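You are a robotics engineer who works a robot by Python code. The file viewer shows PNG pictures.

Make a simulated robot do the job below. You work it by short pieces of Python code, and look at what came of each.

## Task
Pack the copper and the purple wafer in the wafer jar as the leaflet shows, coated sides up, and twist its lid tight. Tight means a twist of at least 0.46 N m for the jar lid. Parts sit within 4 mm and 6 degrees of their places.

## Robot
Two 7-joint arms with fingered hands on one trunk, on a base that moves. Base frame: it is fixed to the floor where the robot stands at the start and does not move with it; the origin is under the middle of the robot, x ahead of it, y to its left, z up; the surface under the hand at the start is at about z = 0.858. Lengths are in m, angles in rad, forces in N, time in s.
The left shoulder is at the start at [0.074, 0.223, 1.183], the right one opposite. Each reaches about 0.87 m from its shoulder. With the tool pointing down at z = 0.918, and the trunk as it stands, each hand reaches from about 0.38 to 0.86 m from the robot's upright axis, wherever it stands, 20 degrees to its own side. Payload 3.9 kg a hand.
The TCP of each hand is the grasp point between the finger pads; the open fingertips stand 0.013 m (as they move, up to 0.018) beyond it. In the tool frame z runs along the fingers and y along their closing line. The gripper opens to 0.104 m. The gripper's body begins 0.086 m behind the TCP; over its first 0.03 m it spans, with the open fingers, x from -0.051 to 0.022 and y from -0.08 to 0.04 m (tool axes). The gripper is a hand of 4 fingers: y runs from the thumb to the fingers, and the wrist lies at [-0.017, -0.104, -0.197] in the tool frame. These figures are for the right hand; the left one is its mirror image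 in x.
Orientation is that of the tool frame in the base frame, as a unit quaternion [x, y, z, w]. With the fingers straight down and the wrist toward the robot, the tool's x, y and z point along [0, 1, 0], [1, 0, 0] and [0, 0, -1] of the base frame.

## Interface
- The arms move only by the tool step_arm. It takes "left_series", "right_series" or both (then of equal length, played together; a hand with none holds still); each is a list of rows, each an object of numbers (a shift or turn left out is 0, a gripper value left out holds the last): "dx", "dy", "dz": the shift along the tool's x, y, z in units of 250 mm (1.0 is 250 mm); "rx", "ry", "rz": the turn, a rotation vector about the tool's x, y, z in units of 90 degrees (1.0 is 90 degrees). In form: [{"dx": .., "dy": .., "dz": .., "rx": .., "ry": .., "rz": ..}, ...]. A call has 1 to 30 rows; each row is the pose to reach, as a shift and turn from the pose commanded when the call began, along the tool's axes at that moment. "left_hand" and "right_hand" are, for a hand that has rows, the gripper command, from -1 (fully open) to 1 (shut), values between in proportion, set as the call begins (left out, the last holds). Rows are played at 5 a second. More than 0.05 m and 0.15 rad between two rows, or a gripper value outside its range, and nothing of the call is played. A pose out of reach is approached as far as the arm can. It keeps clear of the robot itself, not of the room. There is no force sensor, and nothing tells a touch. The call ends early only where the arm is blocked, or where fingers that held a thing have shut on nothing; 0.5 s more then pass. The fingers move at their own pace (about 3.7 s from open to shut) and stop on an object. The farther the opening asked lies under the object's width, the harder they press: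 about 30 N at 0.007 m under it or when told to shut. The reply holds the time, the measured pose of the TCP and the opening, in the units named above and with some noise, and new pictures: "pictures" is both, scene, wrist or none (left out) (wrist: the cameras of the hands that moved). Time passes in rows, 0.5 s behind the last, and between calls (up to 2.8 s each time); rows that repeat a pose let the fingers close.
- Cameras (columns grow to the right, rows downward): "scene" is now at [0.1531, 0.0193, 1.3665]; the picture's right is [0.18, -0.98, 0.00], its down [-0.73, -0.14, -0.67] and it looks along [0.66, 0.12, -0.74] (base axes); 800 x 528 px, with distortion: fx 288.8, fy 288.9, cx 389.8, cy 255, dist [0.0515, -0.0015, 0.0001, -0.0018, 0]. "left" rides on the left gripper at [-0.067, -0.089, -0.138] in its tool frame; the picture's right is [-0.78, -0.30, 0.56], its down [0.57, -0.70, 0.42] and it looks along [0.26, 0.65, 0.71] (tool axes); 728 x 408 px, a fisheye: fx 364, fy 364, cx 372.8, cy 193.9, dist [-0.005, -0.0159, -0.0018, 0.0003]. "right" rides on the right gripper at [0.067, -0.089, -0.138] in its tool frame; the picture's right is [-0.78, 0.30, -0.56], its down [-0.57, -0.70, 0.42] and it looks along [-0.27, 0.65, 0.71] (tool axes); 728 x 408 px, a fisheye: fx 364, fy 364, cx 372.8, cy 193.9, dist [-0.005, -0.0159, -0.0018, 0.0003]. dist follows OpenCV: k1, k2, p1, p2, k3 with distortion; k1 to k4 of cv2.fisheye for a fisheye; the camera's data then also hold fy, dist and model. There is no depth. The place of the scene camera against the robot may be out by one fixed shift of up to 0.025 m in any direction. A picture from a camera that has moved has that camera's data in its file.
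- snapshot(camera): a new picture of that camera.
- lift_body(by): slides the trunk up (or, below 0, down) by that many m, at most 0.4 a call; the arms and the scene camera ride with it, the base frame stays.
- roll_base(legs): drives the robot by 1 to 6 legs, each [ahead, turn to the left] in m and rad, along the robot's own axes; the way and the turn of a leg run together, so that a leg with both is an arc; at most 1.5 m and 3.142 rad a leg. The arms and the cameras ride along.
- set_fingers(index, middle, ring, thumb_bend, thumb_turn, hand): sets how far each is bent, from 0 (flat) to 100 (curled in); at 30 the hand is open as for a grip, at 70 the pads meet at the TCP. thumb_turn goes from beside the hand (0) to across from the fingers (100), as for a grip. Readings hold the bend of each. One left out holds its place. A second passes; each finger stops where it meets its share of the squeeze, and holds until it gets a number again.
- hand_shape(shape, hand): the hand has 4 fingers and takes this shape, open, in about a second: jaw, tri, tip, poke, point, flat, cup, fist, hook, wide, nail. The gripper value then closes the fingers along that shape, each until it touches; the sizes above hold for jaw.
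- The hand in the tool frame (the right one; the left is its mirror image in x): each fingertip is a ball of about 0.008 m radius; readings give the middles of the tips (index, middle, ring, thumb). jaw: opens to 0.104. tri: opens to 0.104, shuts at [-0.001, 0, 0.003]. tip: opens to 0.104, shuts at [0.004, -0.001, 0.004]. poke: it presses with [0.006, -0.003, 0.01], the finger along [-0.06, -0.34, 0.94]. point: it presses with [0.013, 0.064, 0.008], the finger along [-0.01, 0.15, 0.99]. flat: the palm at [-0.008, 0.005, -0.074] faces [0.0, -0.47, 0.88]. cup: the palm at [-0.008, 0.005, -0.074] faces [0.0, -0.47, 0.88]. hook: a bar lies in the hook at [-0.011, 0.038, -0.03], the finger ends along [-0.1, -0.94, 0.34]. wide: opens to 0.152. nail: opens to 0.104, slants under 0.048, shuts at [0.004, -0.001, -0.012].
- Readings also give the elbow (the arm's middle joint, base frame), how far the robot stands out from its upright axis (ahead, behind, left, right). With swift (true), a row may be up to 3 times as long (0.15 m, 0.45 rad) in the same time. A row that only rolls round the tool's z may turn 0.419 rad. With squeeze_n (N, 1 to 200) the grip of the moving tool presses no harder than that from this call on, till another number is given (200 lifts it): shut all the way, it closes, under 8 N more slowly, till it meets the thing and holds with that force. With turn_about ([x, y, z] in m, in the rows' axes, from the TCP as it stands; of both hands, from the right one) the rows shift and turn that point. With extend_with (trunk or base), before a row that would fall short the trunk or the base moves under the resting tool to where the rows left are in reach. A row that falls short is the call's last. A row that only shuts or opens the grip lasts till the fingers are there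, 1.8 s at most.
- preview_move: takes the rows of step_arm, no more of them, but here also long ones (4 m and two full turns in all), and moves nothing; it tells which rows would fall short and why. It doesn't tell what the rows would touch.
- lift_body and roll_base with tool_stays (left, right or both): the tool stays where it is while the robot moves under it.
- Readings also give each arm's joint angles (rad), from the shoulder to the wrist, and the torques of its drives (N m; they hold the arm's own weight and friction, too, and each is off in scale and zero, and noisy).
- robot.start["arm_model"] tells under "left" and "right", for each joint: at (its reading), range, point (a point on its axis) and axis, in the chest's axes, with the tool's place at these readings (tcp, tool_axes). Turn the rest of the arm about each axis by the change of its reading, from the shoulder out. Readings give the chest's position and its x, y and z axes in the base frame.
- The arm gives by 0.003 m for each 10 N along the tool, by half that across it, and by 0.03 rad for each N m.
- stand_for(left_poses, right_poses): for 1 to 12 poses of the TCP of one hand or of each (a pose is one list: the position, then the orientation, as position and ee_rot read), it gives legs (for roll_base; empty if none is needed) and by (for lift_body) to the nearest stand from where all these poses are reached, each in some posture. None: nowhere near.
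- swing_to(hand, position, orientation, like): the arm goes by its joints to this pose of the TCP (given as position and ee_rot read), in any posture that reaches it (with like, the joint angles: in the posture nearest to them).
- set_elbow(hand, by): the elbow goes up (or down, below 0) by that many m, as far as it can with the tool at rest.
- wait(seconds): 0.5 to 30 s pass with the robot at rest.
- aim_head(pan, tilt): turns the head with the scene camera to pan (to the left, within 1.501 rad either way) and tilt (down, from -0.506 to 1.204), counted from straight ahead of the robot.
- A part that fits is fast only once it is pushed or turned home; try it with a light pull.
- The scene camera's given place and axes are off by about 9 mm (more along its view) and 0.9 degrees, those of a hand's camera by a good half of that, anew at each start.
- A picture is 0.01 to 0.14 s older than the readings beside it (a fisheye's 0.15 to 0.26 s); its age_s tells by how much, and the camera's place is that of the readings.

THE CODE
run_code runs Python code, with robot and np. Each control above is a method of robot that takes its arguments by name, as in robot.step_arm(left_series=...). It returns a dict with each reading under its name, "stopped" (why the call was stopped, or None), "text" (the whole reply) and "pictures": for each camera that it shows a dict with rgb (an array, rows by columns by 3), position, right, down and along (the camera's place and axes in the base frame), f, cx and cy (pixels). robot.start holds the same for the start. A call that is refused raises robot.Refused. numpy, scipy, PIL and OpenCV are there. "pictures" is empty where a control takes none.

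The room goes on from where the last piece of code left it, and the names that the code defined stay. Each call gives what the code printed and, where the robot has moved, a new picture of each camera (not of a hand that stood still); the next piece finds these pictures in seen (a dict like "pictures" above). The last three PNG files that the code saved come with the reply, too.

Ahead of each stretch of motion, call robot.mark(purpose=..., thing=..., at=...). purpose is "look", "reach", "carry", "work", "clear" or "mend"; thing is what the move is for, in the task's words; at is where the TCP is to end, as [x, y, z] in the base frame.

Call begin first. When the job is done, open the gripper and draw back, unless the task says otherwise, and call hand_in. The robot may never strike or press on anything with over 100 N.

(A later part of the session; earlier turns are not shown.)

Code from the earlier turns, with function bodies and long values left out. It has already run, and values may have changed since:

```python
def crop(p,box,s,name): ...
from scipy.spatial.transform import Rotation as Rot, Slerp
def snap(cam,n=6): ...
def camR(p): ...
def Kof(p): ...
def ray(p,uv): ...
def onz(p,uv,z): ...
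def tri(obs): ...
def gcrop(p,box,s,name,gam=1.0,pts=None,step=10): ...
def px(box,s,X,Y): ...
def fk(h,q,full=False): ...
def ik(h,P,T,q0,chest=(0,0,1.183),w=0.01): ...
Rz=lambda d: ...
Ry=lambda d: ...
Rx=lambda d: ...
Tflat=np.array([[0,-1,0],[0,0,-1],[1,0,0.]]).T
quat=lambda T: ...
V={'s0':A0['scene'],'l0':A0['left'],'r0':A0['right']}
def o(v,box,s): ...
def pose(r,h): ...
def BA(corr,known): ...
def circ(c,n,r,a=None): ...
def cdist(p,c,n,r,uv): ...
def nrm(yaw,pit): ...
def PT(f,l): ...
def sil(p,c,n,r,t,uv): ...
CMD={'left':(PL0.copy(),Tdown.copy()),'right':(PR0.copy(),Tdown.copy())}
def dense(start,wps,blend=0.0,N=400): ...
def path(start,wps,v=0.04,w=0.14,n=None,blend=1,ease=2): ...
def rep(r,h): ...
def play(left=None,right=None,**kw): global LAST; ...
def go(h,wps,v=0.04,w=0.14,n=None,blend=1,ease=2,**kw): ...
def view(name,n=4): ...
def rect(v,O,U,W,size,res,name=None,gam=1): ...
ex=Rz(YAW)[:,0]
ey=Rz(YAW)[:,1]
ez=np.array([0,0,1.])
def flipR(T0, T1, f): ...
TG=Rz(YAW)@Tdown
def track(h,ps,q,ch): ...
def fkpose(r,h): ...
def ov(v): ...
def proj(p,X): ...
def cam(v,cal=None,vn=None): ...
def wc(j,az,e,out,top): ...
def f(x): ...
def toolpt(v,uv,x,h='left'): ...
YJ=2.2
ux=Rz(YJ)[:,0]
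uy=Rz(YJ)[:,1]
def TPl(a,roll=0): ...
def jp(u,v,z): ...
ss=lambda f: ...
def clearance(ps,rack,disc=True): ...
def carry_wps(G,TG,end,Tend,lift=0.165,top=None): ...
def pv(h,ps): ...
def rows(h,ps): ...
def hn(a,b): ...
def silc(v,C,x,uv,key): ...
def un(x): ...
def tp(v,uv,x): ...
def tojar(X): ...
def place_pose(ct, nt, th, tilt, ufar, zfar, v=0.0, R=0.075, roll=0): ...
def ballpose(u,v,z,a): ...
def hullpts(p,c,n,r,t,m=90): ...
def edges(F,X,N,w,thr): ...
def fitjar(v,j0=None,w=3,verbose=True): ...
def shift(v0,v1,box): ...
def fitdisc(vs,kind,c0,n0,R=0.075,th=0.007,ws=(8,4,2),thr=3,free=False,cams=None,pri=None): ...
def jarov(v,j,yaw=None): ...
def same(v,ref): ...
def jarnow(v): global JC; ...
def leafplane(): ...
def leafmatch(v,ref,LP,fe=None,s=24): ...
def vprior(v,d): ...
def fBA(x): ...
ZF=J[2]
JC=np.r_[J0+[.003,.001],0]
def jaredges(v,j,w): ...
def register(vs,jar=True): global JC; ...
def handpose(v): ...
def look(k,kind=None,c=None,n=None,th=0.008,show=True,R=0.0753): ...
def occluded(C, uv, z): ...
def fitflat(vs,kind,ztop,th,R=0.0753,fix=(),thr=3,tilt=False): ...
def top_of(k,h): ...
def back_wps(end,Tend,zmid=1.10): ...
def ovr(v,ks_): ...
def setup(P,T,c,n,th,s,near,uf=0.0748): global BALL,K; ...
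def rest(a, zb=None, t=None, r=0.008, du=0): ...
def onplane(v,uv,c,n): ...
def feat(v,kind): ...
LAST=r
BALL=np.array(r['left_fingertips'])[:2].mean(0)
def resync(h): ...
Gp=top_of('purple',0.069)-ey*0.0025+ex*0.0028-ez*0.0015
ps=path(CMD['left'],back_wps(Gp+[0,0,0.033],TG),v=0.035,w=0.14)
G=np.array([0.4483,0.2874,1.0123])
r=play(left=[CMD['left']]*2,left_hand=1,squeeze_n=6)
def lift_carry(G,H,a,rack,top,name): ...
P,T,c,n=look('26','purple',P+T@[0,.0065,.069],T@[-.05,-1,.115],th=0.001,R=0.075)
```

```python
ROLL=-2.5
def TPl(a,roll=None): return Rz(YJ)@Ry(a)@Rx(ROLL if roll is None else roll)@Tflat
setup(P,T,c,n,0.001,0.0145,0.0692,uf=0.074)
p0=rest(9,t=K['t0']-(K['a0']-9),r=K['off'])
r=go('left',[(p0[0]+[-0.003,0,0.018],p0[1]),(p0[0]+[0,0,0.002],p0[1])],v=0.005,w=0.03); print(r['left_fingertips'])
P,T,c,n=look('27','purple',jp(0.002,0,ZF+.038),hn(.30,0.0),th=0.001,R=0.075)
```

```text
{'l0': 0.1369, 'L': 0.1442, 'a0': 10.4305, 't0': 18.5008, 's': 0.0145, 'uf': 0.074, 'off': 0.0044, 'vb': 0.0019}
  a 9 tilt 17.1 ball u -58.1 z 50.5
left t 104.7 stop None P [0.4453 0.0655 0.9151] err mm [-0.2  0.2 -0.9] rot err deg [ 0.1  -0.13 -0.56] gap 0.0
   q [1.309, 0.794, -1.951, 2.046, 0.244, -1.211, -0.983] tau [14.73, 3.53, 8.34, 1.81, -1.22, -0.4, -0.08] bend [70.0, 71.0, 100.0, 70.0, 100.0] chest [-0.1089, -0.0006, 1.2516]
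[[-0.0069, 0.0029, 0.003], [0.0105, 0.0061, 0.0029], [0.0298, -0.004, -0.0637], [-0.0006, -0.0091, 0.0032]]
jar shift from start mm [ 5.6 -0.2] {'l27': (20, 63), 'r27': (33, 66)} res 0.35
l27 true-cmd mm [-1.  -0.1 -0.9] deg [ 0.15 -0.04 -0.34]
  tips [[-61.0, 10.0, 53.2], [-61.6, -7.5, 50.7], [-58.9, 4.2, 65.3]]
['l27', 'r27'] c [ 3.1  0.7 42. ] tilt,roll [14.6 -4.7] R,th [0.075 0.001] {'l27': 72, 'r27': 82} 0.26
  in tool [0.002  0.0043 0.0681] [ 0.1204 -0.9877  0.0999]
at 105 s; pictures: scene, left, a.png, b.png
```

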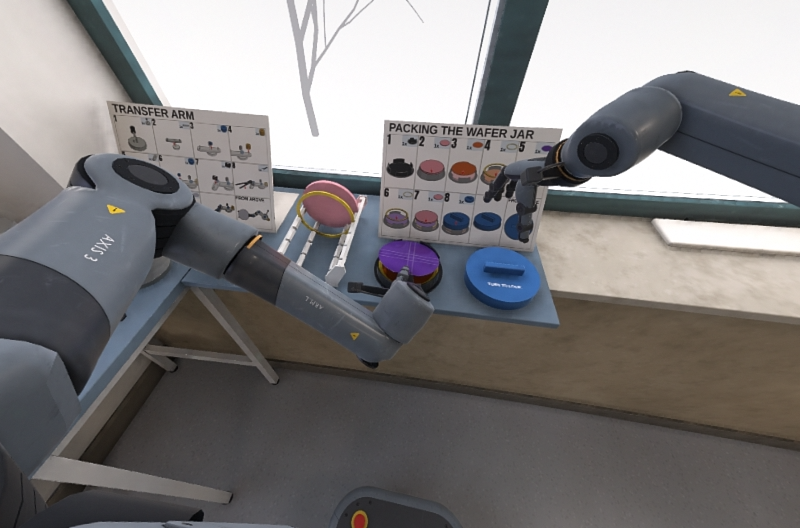

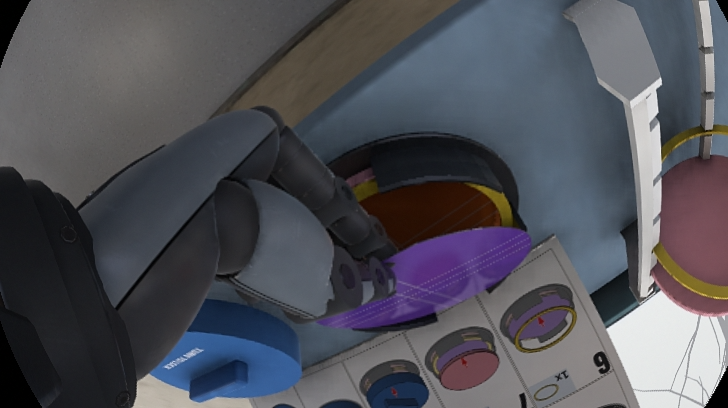

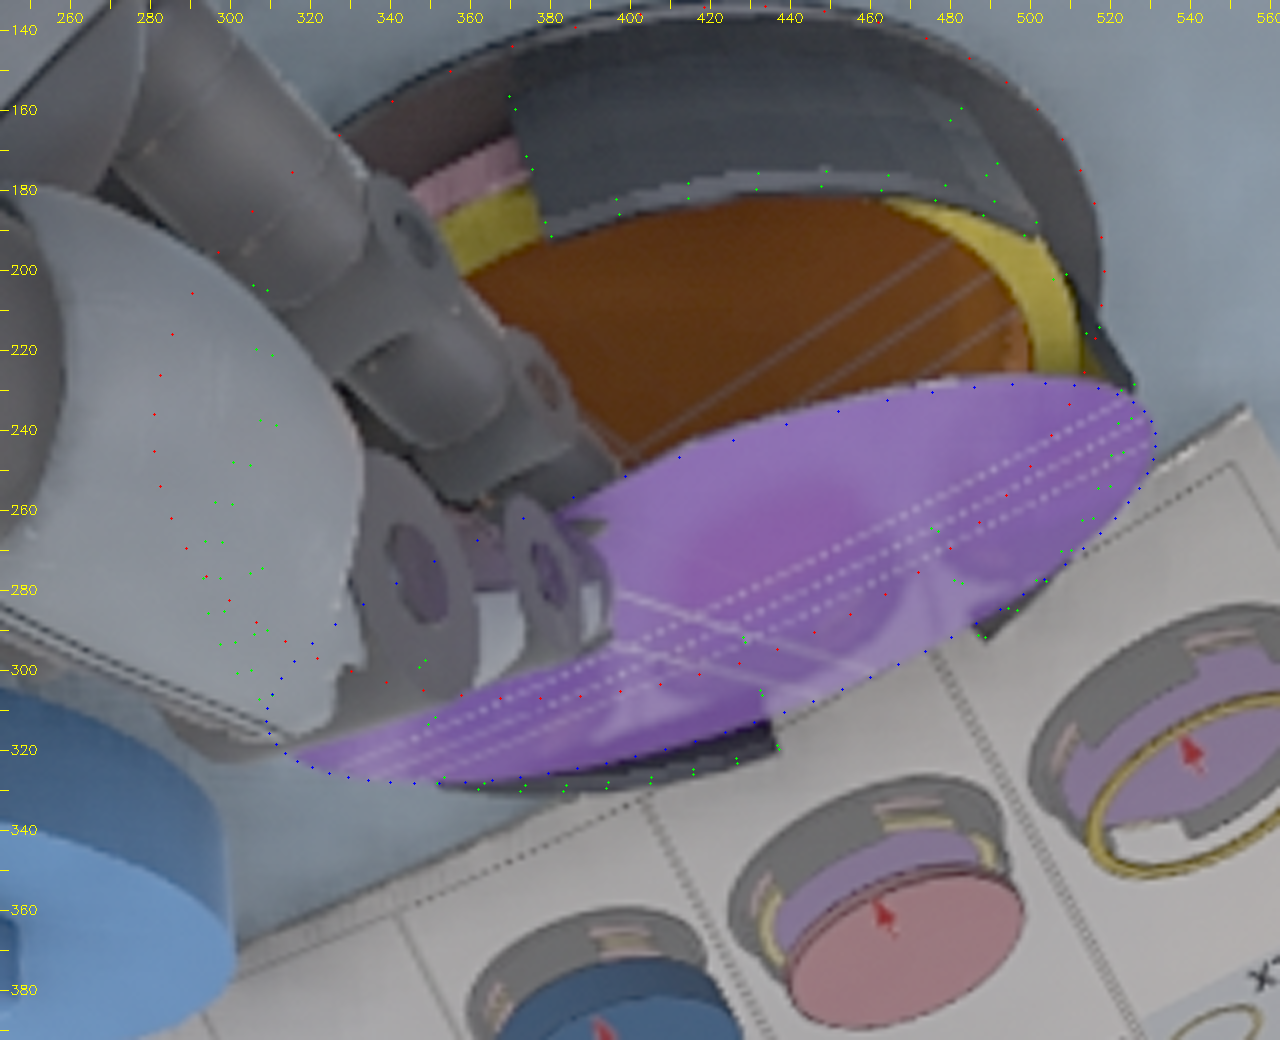

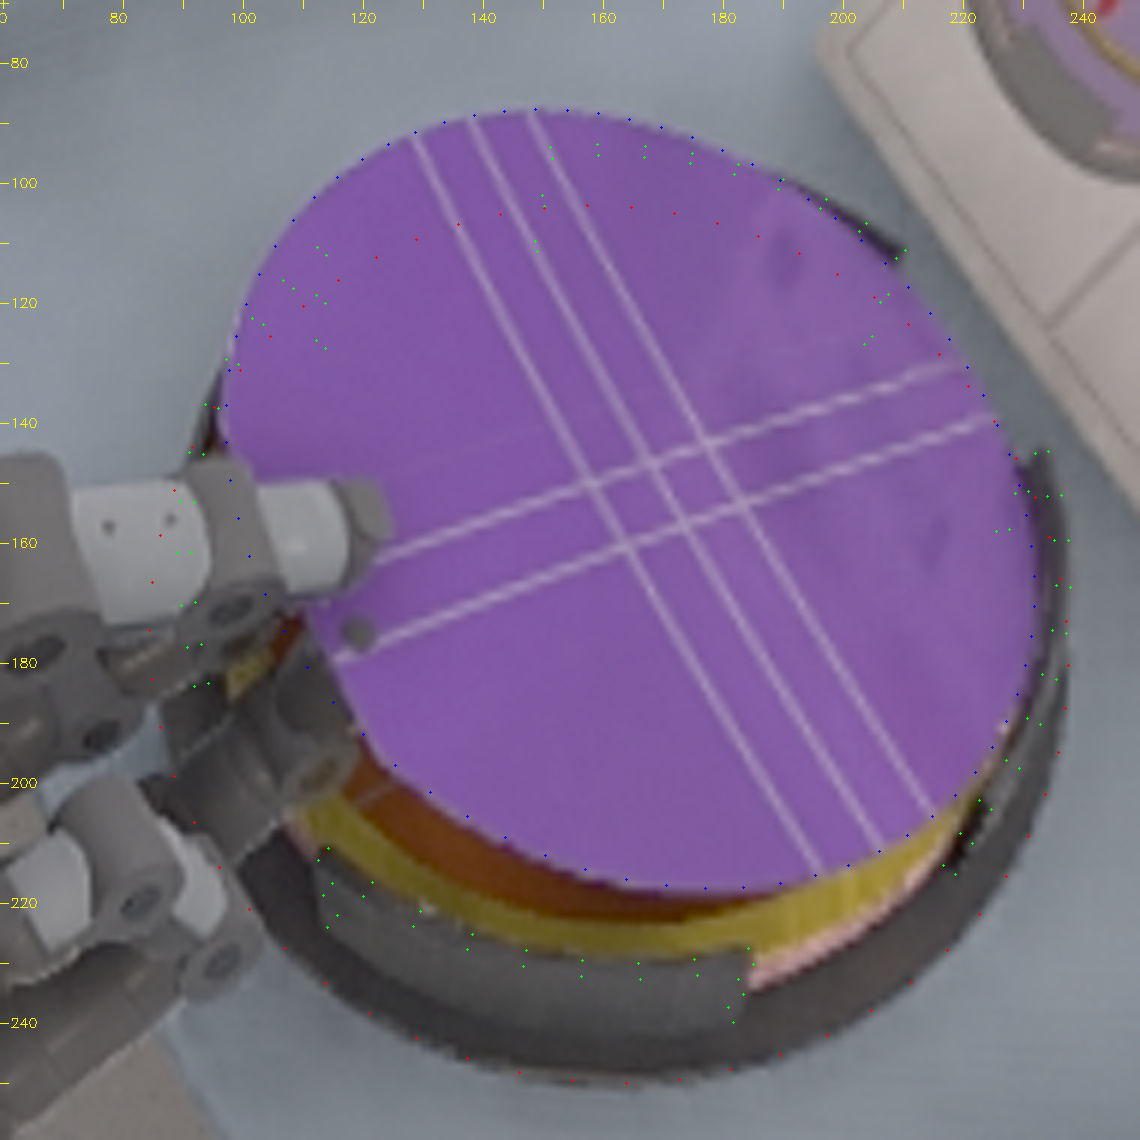

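```python
Pc,Tc=CMD['left']
robot.mark(purpose='mend',thing='purple wafer',at=(Pc-ux*.003).tolist())
r=go('left',[(Pc-ux*0.0028-uy*0.0008,Tc),(Pc-ux*0.0032-uy*0.0008-ez*0.004,Tc)],v=0.002); print(r['left_fingertips'])
P,T,c,n=look('28','purple',jp(0.0,0,ZF+.036),hn(.27,-0.04),th=0.001,R=0.075)
```

```text
left t 106.4 stop None P [0.4438 0.0649 0.9149] err mm [1.5 0.5 2.9] rot err deg [ 0.1  -0.13 -0.56] gap 0.0
   q [1.302, 0.789, -1.955, 2.046, 0.237, -1.216, -0.977] tau [14.36, 3.08, 8.25, 2.0, -1.19, -0.24, -0.1] bend [70.0, 71.0, 100.0, 70.0, 100.0] chest [-0.1089, -0.0005, 1.2516]
[[-0.0065, 0.0021, 0.0036], [0.0113, 0.0042, 0.0024], [0.0298, -0.004, -0.0637], [-0.0002, -0.0106, 0.0039]]
jar shift from start mm [ 5.7 -0.2] {'l28': (19, 62), 'r28': (33, 78)} res 0.35
l28 true-cmd mm [0.1 0.8 1.6] deg [ 0.14  0.1  -0.26]
  tips [[-62.5, 9.7, 52.4], [-64.0, -8.2, 51.2], [-60.2, 3.9, 65.1]]
['l28', 'r28'] c [-0.7 -0.9 37.4] tilt,roll [16.7 -6.8] R,th [0.075 0.001] {'l28': 71, 'r28': 82} 0.27
  in tool [0.0036 0.0076 0.067 ] [ 0.1572 -0.9784  0.1341]
at 106 s; pictures: scene, a.png, b.png
```

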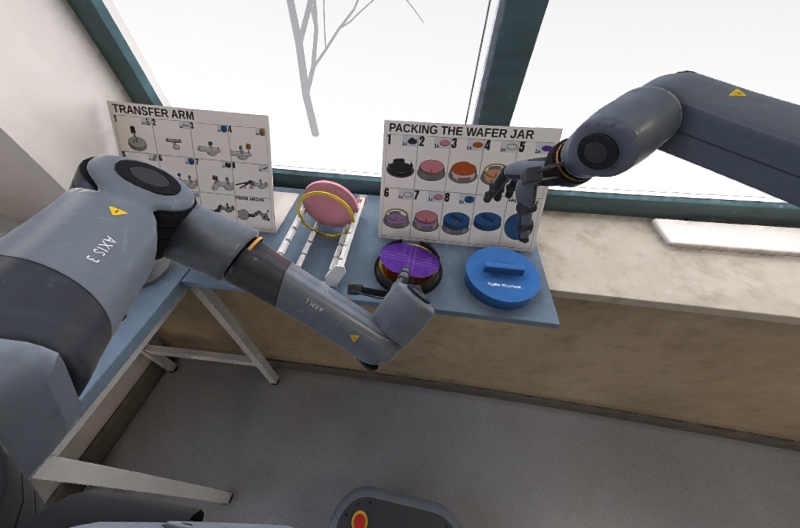

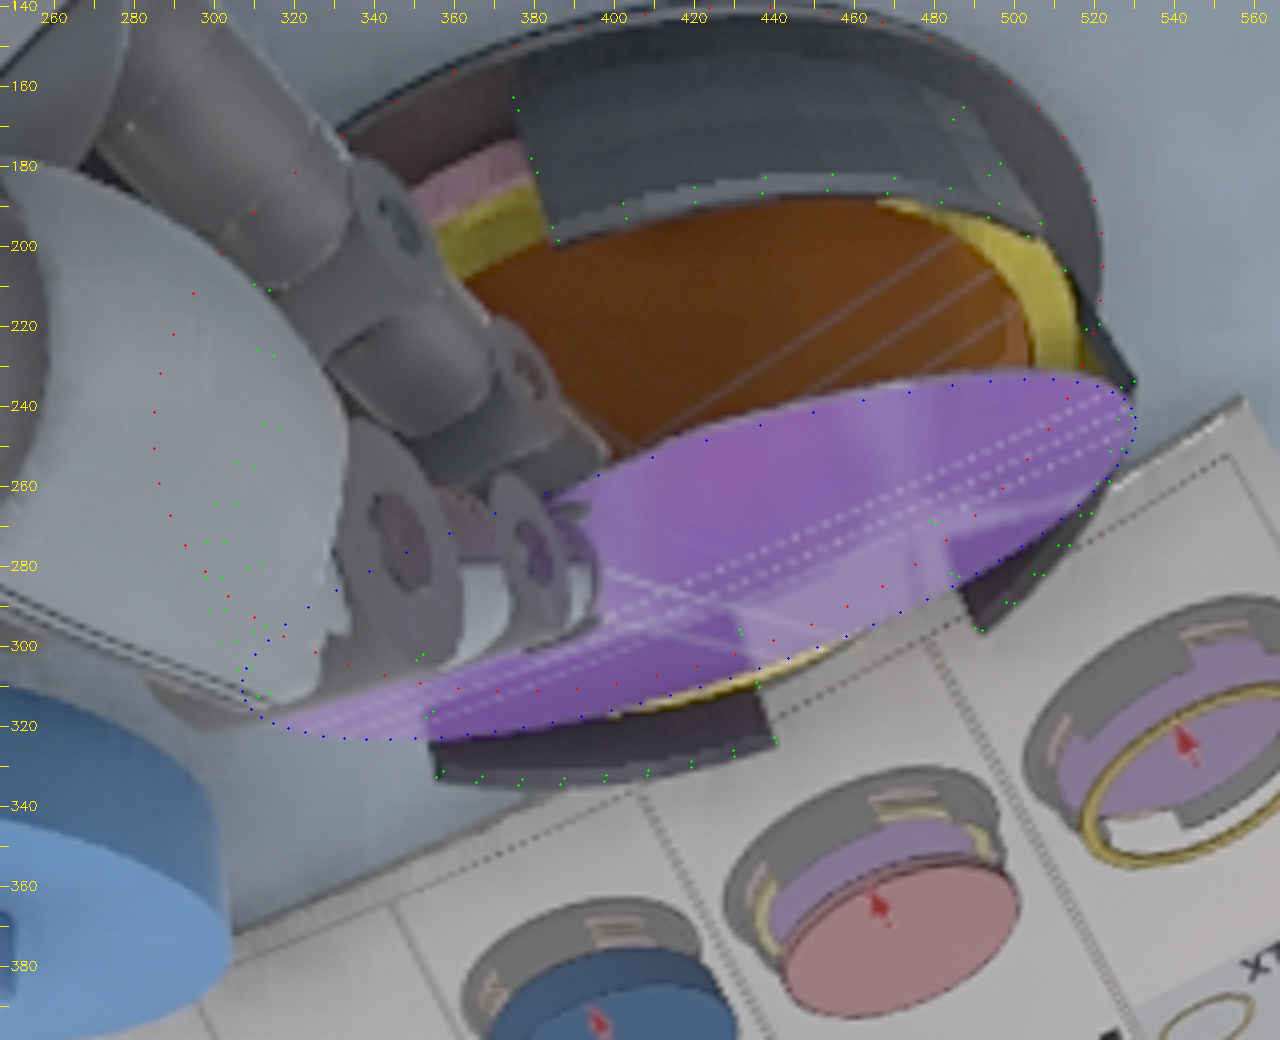

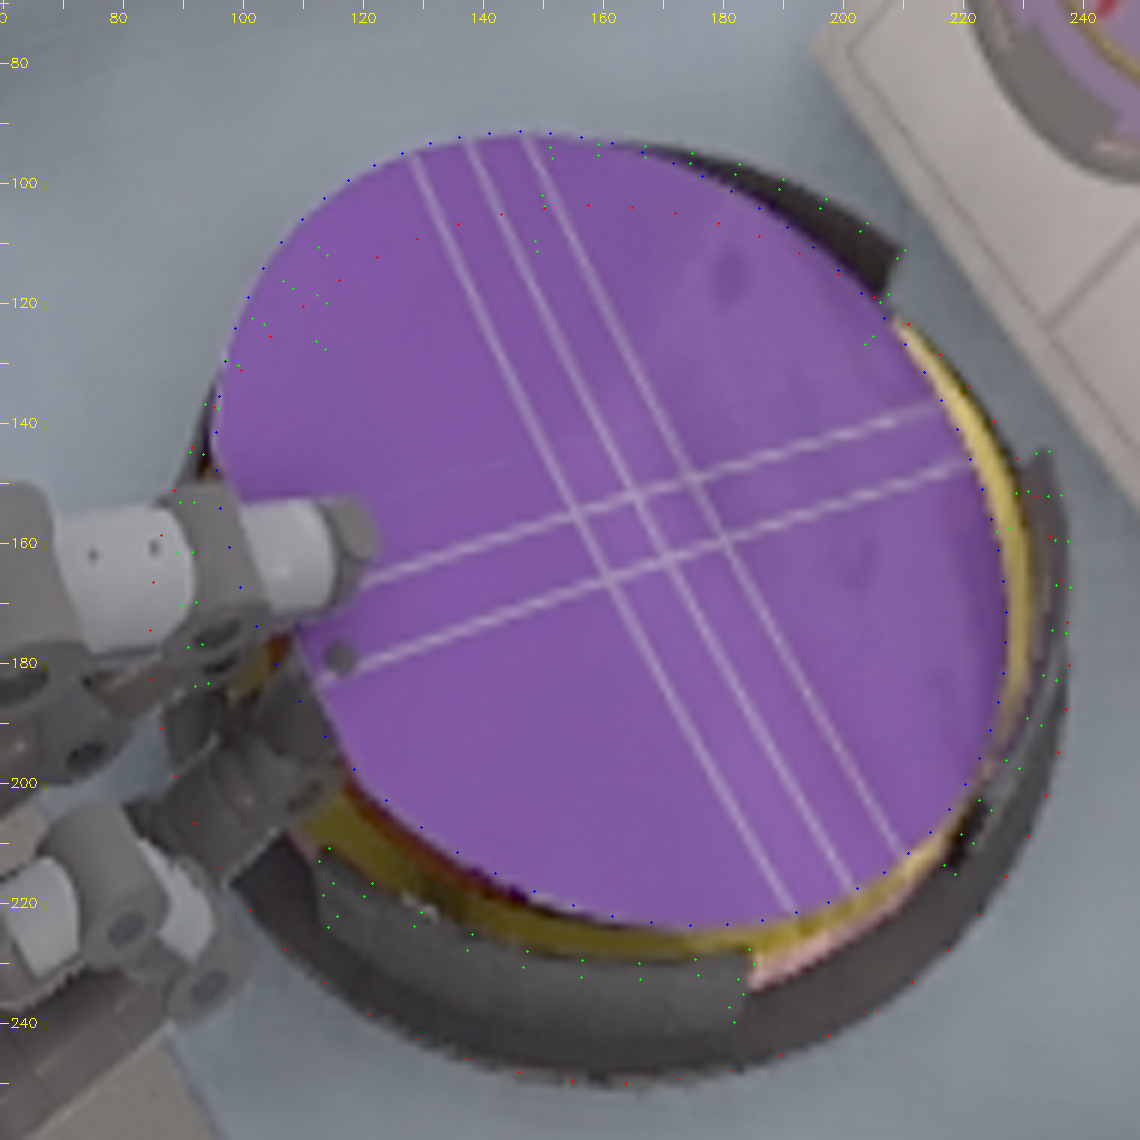

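```python
robot.mark(purpose='carry',thing='purple wafer',at=jp(-.066,0,.897).tolist())
Pc,Tc=CMD['left']; Pc=Pc+[0.0005,0.0006,0.002]; ROLL=-5
setup(Pc,Tc,c,n,0.001,0.0145,0.0692,uf=0.0742); K['vb']=0.0005
r=go('left',[rest(18,0.0375,r=K['off'])],v=0.004,w=0.035); print(r['left_fingertips'])
P,T,c,n=look('29','purple',jp(0.0,0,ZF+.029),hn(.2,-0.03),th=0.001,R=0.075)
```

```text
{'l0': 0.1386, 'L': 0.1442, 'a0': 9.0, 't0': 16.5769, 's': 0.0145, 'uf': 0.0742, 'off': 0.0034, 'vb': 0.0017}
  a 18 tilt 10.8 ball u -64.7 z 37.5
left t 108.1 stop None P [0.4419 0.0642 0.899 ] err mm [ 0.4 -0.8 -0.5] rot err deg [-0.05 -0.3  -0.42] gap 0.0
   q [1.314, 0.819, -1.911, 2.047, 0.41, -1.101, -1.044] tau [14.52, 3.12, 8.32, 1.77, -1.14, -0.17, -0.05] bend [70.0, 71.0, 100.0, 70.0, 100.0] chest [-0.109, -0.0007, 1.2516]
[[-0.0065, 0.0021, 0.0036], [0.0109, 0.0065, 0.0025], [0.0298, -0.004, -0.0637], [-0.0002, -0.0106, 0.0039]]
jar shift from start mm [ 5.8 -0.5] {'l29': (5, 60), 'r29': (33, 86)} res 0.37
l29 true-cmd mm [-0.3 -0.2 -2.4] deg [ 0.02  0.08 -0.01]
  tips [[-64.5, 9.5, 35.2], [-66.4, -8.2, 32.8], [-60.1, 4.3, 47.6]]
['l29', 'r29'] c [-0.7 -2.1 29. ] tilt,roll [10.7 -3.1] R,th [0.075 0.001] {'l29': 72, 'r29': 81} 0.21
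  in tool [ 0.0062 -0.0108  0.0661] [ 0.1391 -0.982  -0.1282]
at 108 s; pictures: scene, left, a.png, b.png
```

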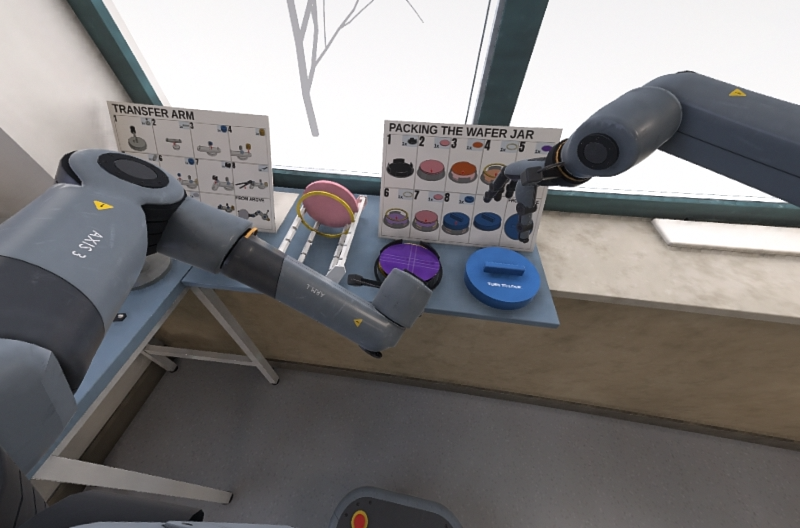

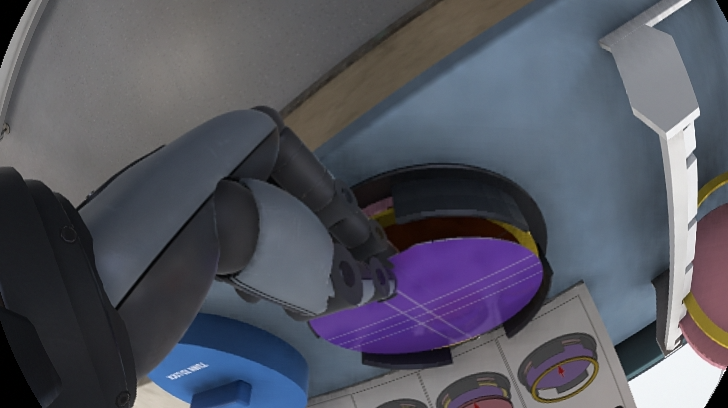

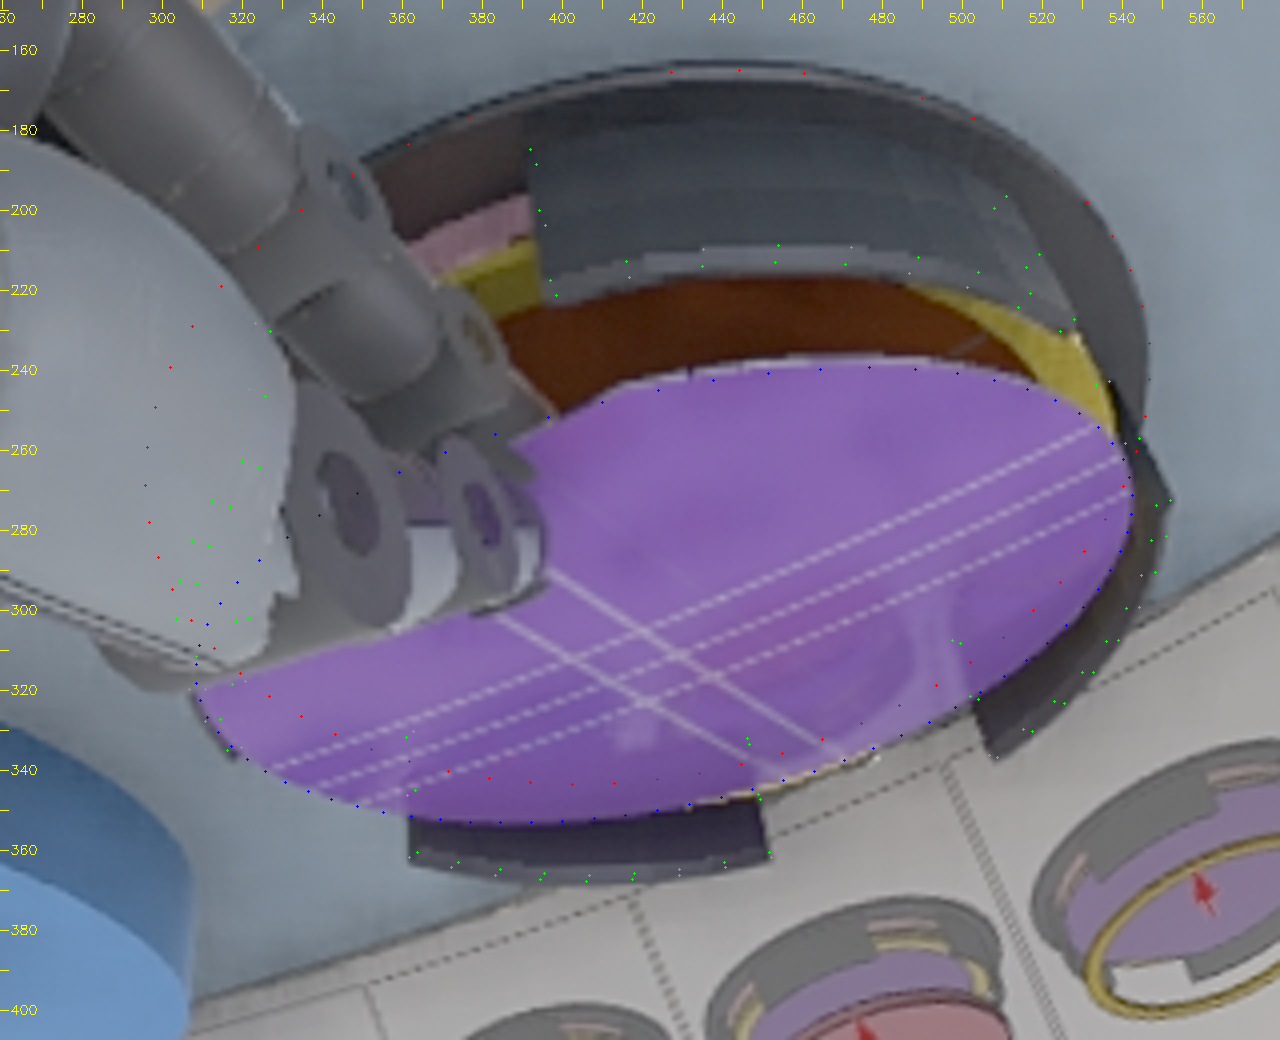

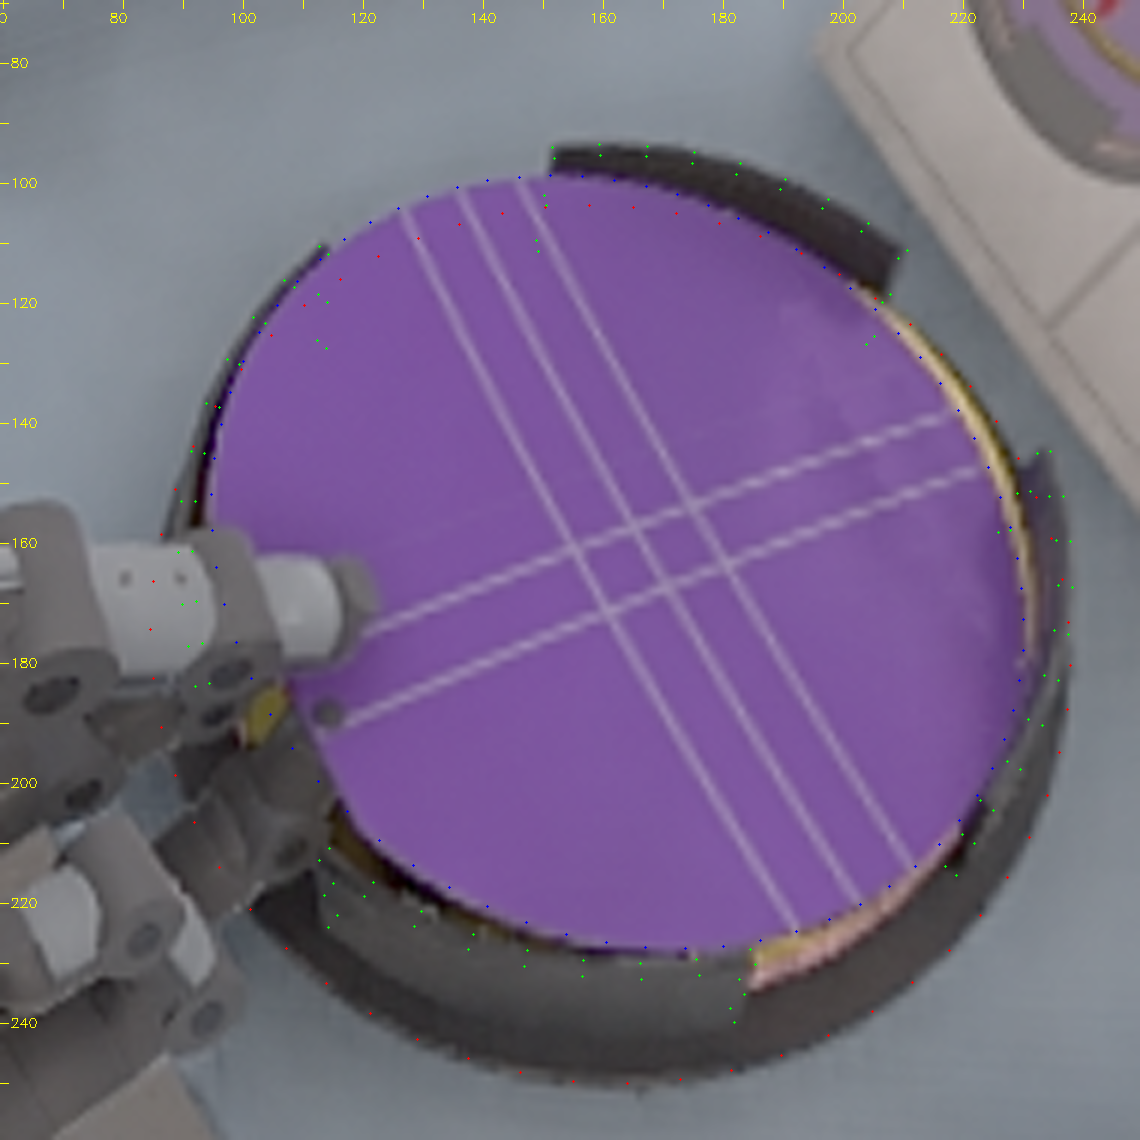

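```python
Pc,Tc=CMD['left']; B=Pc+Tc@BALL; T2=Rz(2.0)@Tc
r=go('left',[(B+ux*0.001+uy*0.0006-T2@BALL,T2)],v=0.002,w=0.02); print(r['left_fingertips'])
P,T,c,n=look('30','purple',c+uy*.002,n,th=0.001,R=0.075,show=False)
```

```text
left t 109.2 stop None P [0.4433 0.0642 0.8987] err mm [ 0.9 -1.3 -0.8] rot err deg [-0.16 -0.28 -0.6 ] gap 0.0
   q [1.311, 0.805, -1.902, 2.037, 0.424, -1.126, -1.023] tau [14.69, 3.59, 8.51, 1.31, -0.86, -0.31, -0.05] bend [70.0, 71.0, 100.0, 70.0, 100.0] chest [-0.1092, -0.0006, 1.2516]
[[-0.0065, 0.0021, 0.0036], [0.0111, 0.0048, 0.0013], [0.0298, -0.004, -0.0637], [-0.0002, -0.0106, 0.0039]]
jar shift from start mm [ 6.9 -0.3] {'l30': (4, 59), 'r30': (33, 86)} res 0.36
l30 true-cmd mm [-0.7 -1.8 -1.9] deg [-0.23  0.01 -0.6 ]
  tips [[-65.3, 8.4, 35.6], [-67.4, -9.5, 35.3], [-60.8, 3.4, 48.1]]
['l30', 'r30'] c [-1.3 -1.8 28.8] tilt,roll [10.8 -2.3] R,th [0.075 0.001] {'l30': 71, 'r30': 81} 0.31
  in tool [ 0.0063 -0.01    0.0664] [ 0.1346 -0.9827 -0.1272]
at 109 s; pictures: scene
```

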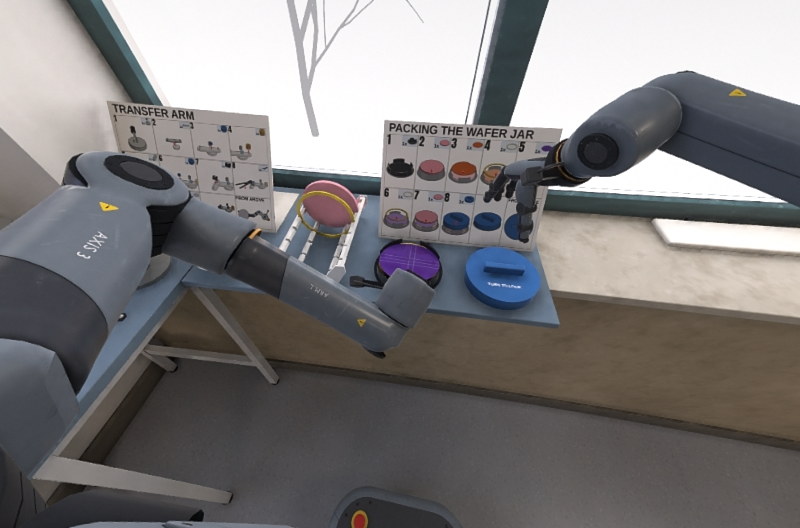

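```python
gcrop(V['r30'],(80,150,250,260),8,'a.png',0.45,jarov('r30',JC[:2]))
gcrop(V['l30'],(290,150,570,390),5,'b.png',0.5,jarov('l30',JC[:2]))
print(shift('r29','r30',(130,130,215,200)),shift('r29','r30',(150,232,230,255)),shift('r29','r30',(220,20,330,120)),shift('r29','r30',(60,205,100,245)))
```

```text
[ 0.1796 -0.5244] [ 0.3091 -0.8749] [-0.0544 -0.0929] [1.9257 0.5854]
at 109 s; pictures: a.png, b.png
```

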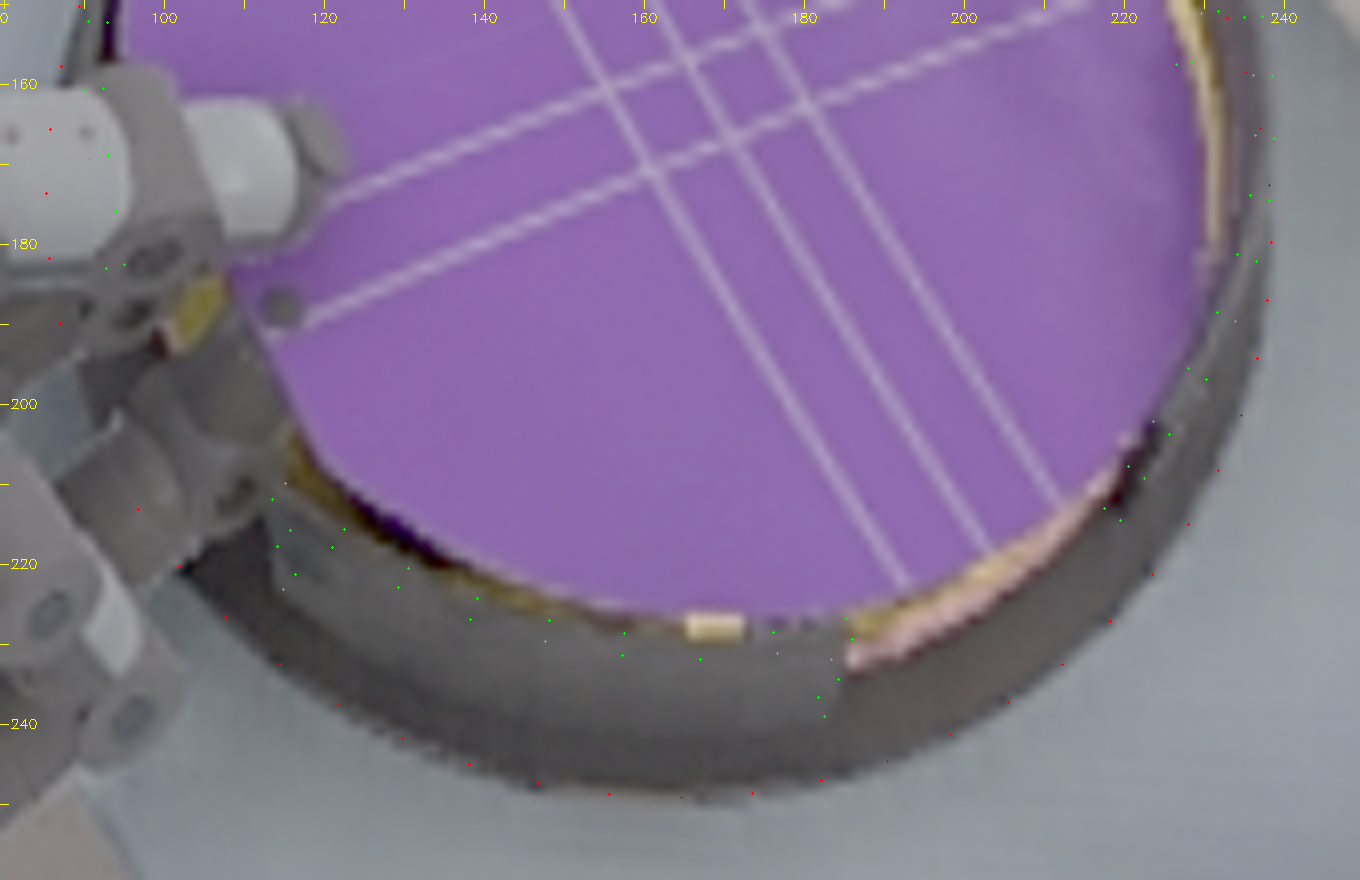

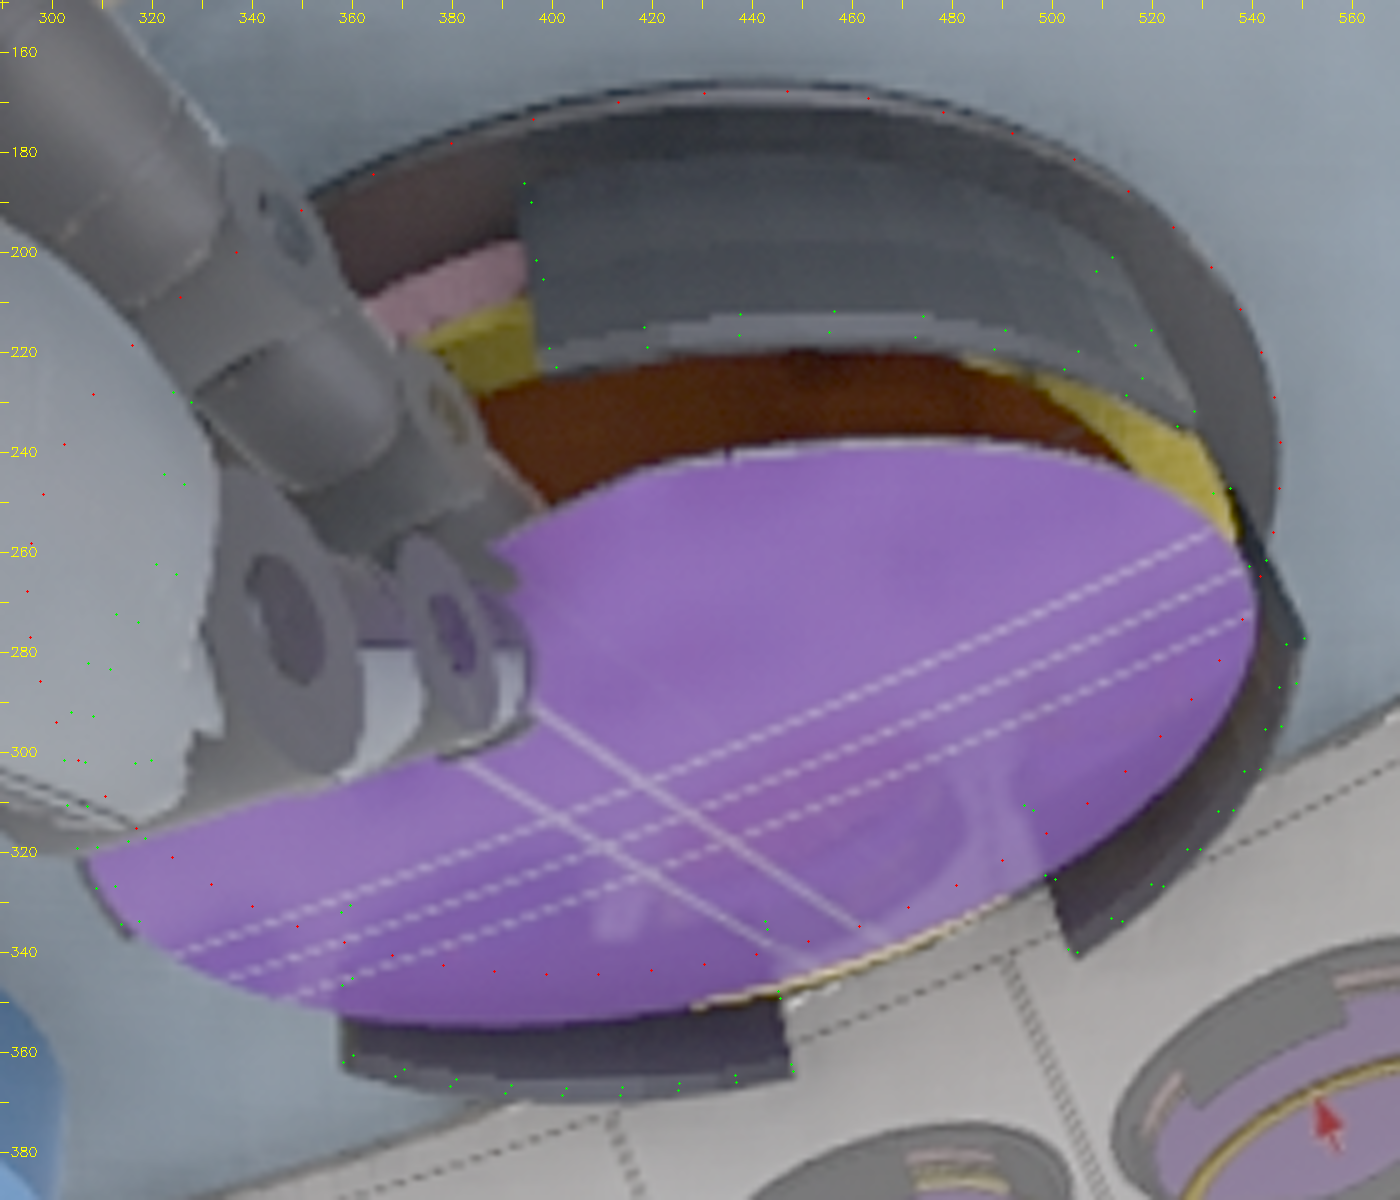

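```python
Pc,Tc=CMD['left']
r=go('left',[(Pc+ux*0.0015+uy*0.003,Tc)],v=0.002); print(r['left_fingertips'])
P,T,c,n=look('31','purple',c+uy*.002,n,th=0.001,R=0.075)
```

```text
left t 110.2 stop None P [0.4434 0.0676 0.8984] err mm [-0.4 -1.  -1.1] rot err deg [-0.23 -0.22 -0.65] gap 0.0
   q [1.309, 0.817, -1.902, 2.039, 0.421, -1.117, -1.026] tau [15.02, 4.19, 8.29, 1.53, -0.85, -0.19, -0.14] bend [70.0, 71.0, 100.0, 70.0, 100.0] chest [-0.1092, -0.0007, 1.2516]
[[-0.0065, 0.0021, 0.0036], [0.0113, 0.0057, 0.0027], [0.0298, -0.004, -0.0637], [0.0006, -0.0088, 0.0026]]
jar shift from start mm [8.5 0.6] {'l31': (3, 57), 'r31': (33, 84)} res 0.34
l31 true-cmd mm [-1.4 -2.4 -1.5] deg [-0.52 -0.13 -0.43]
  tips [[-66.2, 9.9, 36.0], [-67.1, -8.2, 34.5], [-63.4, 4.0, 47.3]]
['l31', 'r31'] c [-2.2  0.2 28.4] tilt,roll [10.7 -1.8] R,th [0.075 0.001] {'l31': 70, 'r31': 81} 0.24
  in tool [ 0.0059 -0.0091  0.0666] [ 0.1322 -0.9831 -0.1266]
at 110 s; pictures: scene, left, a.png, b.png
```

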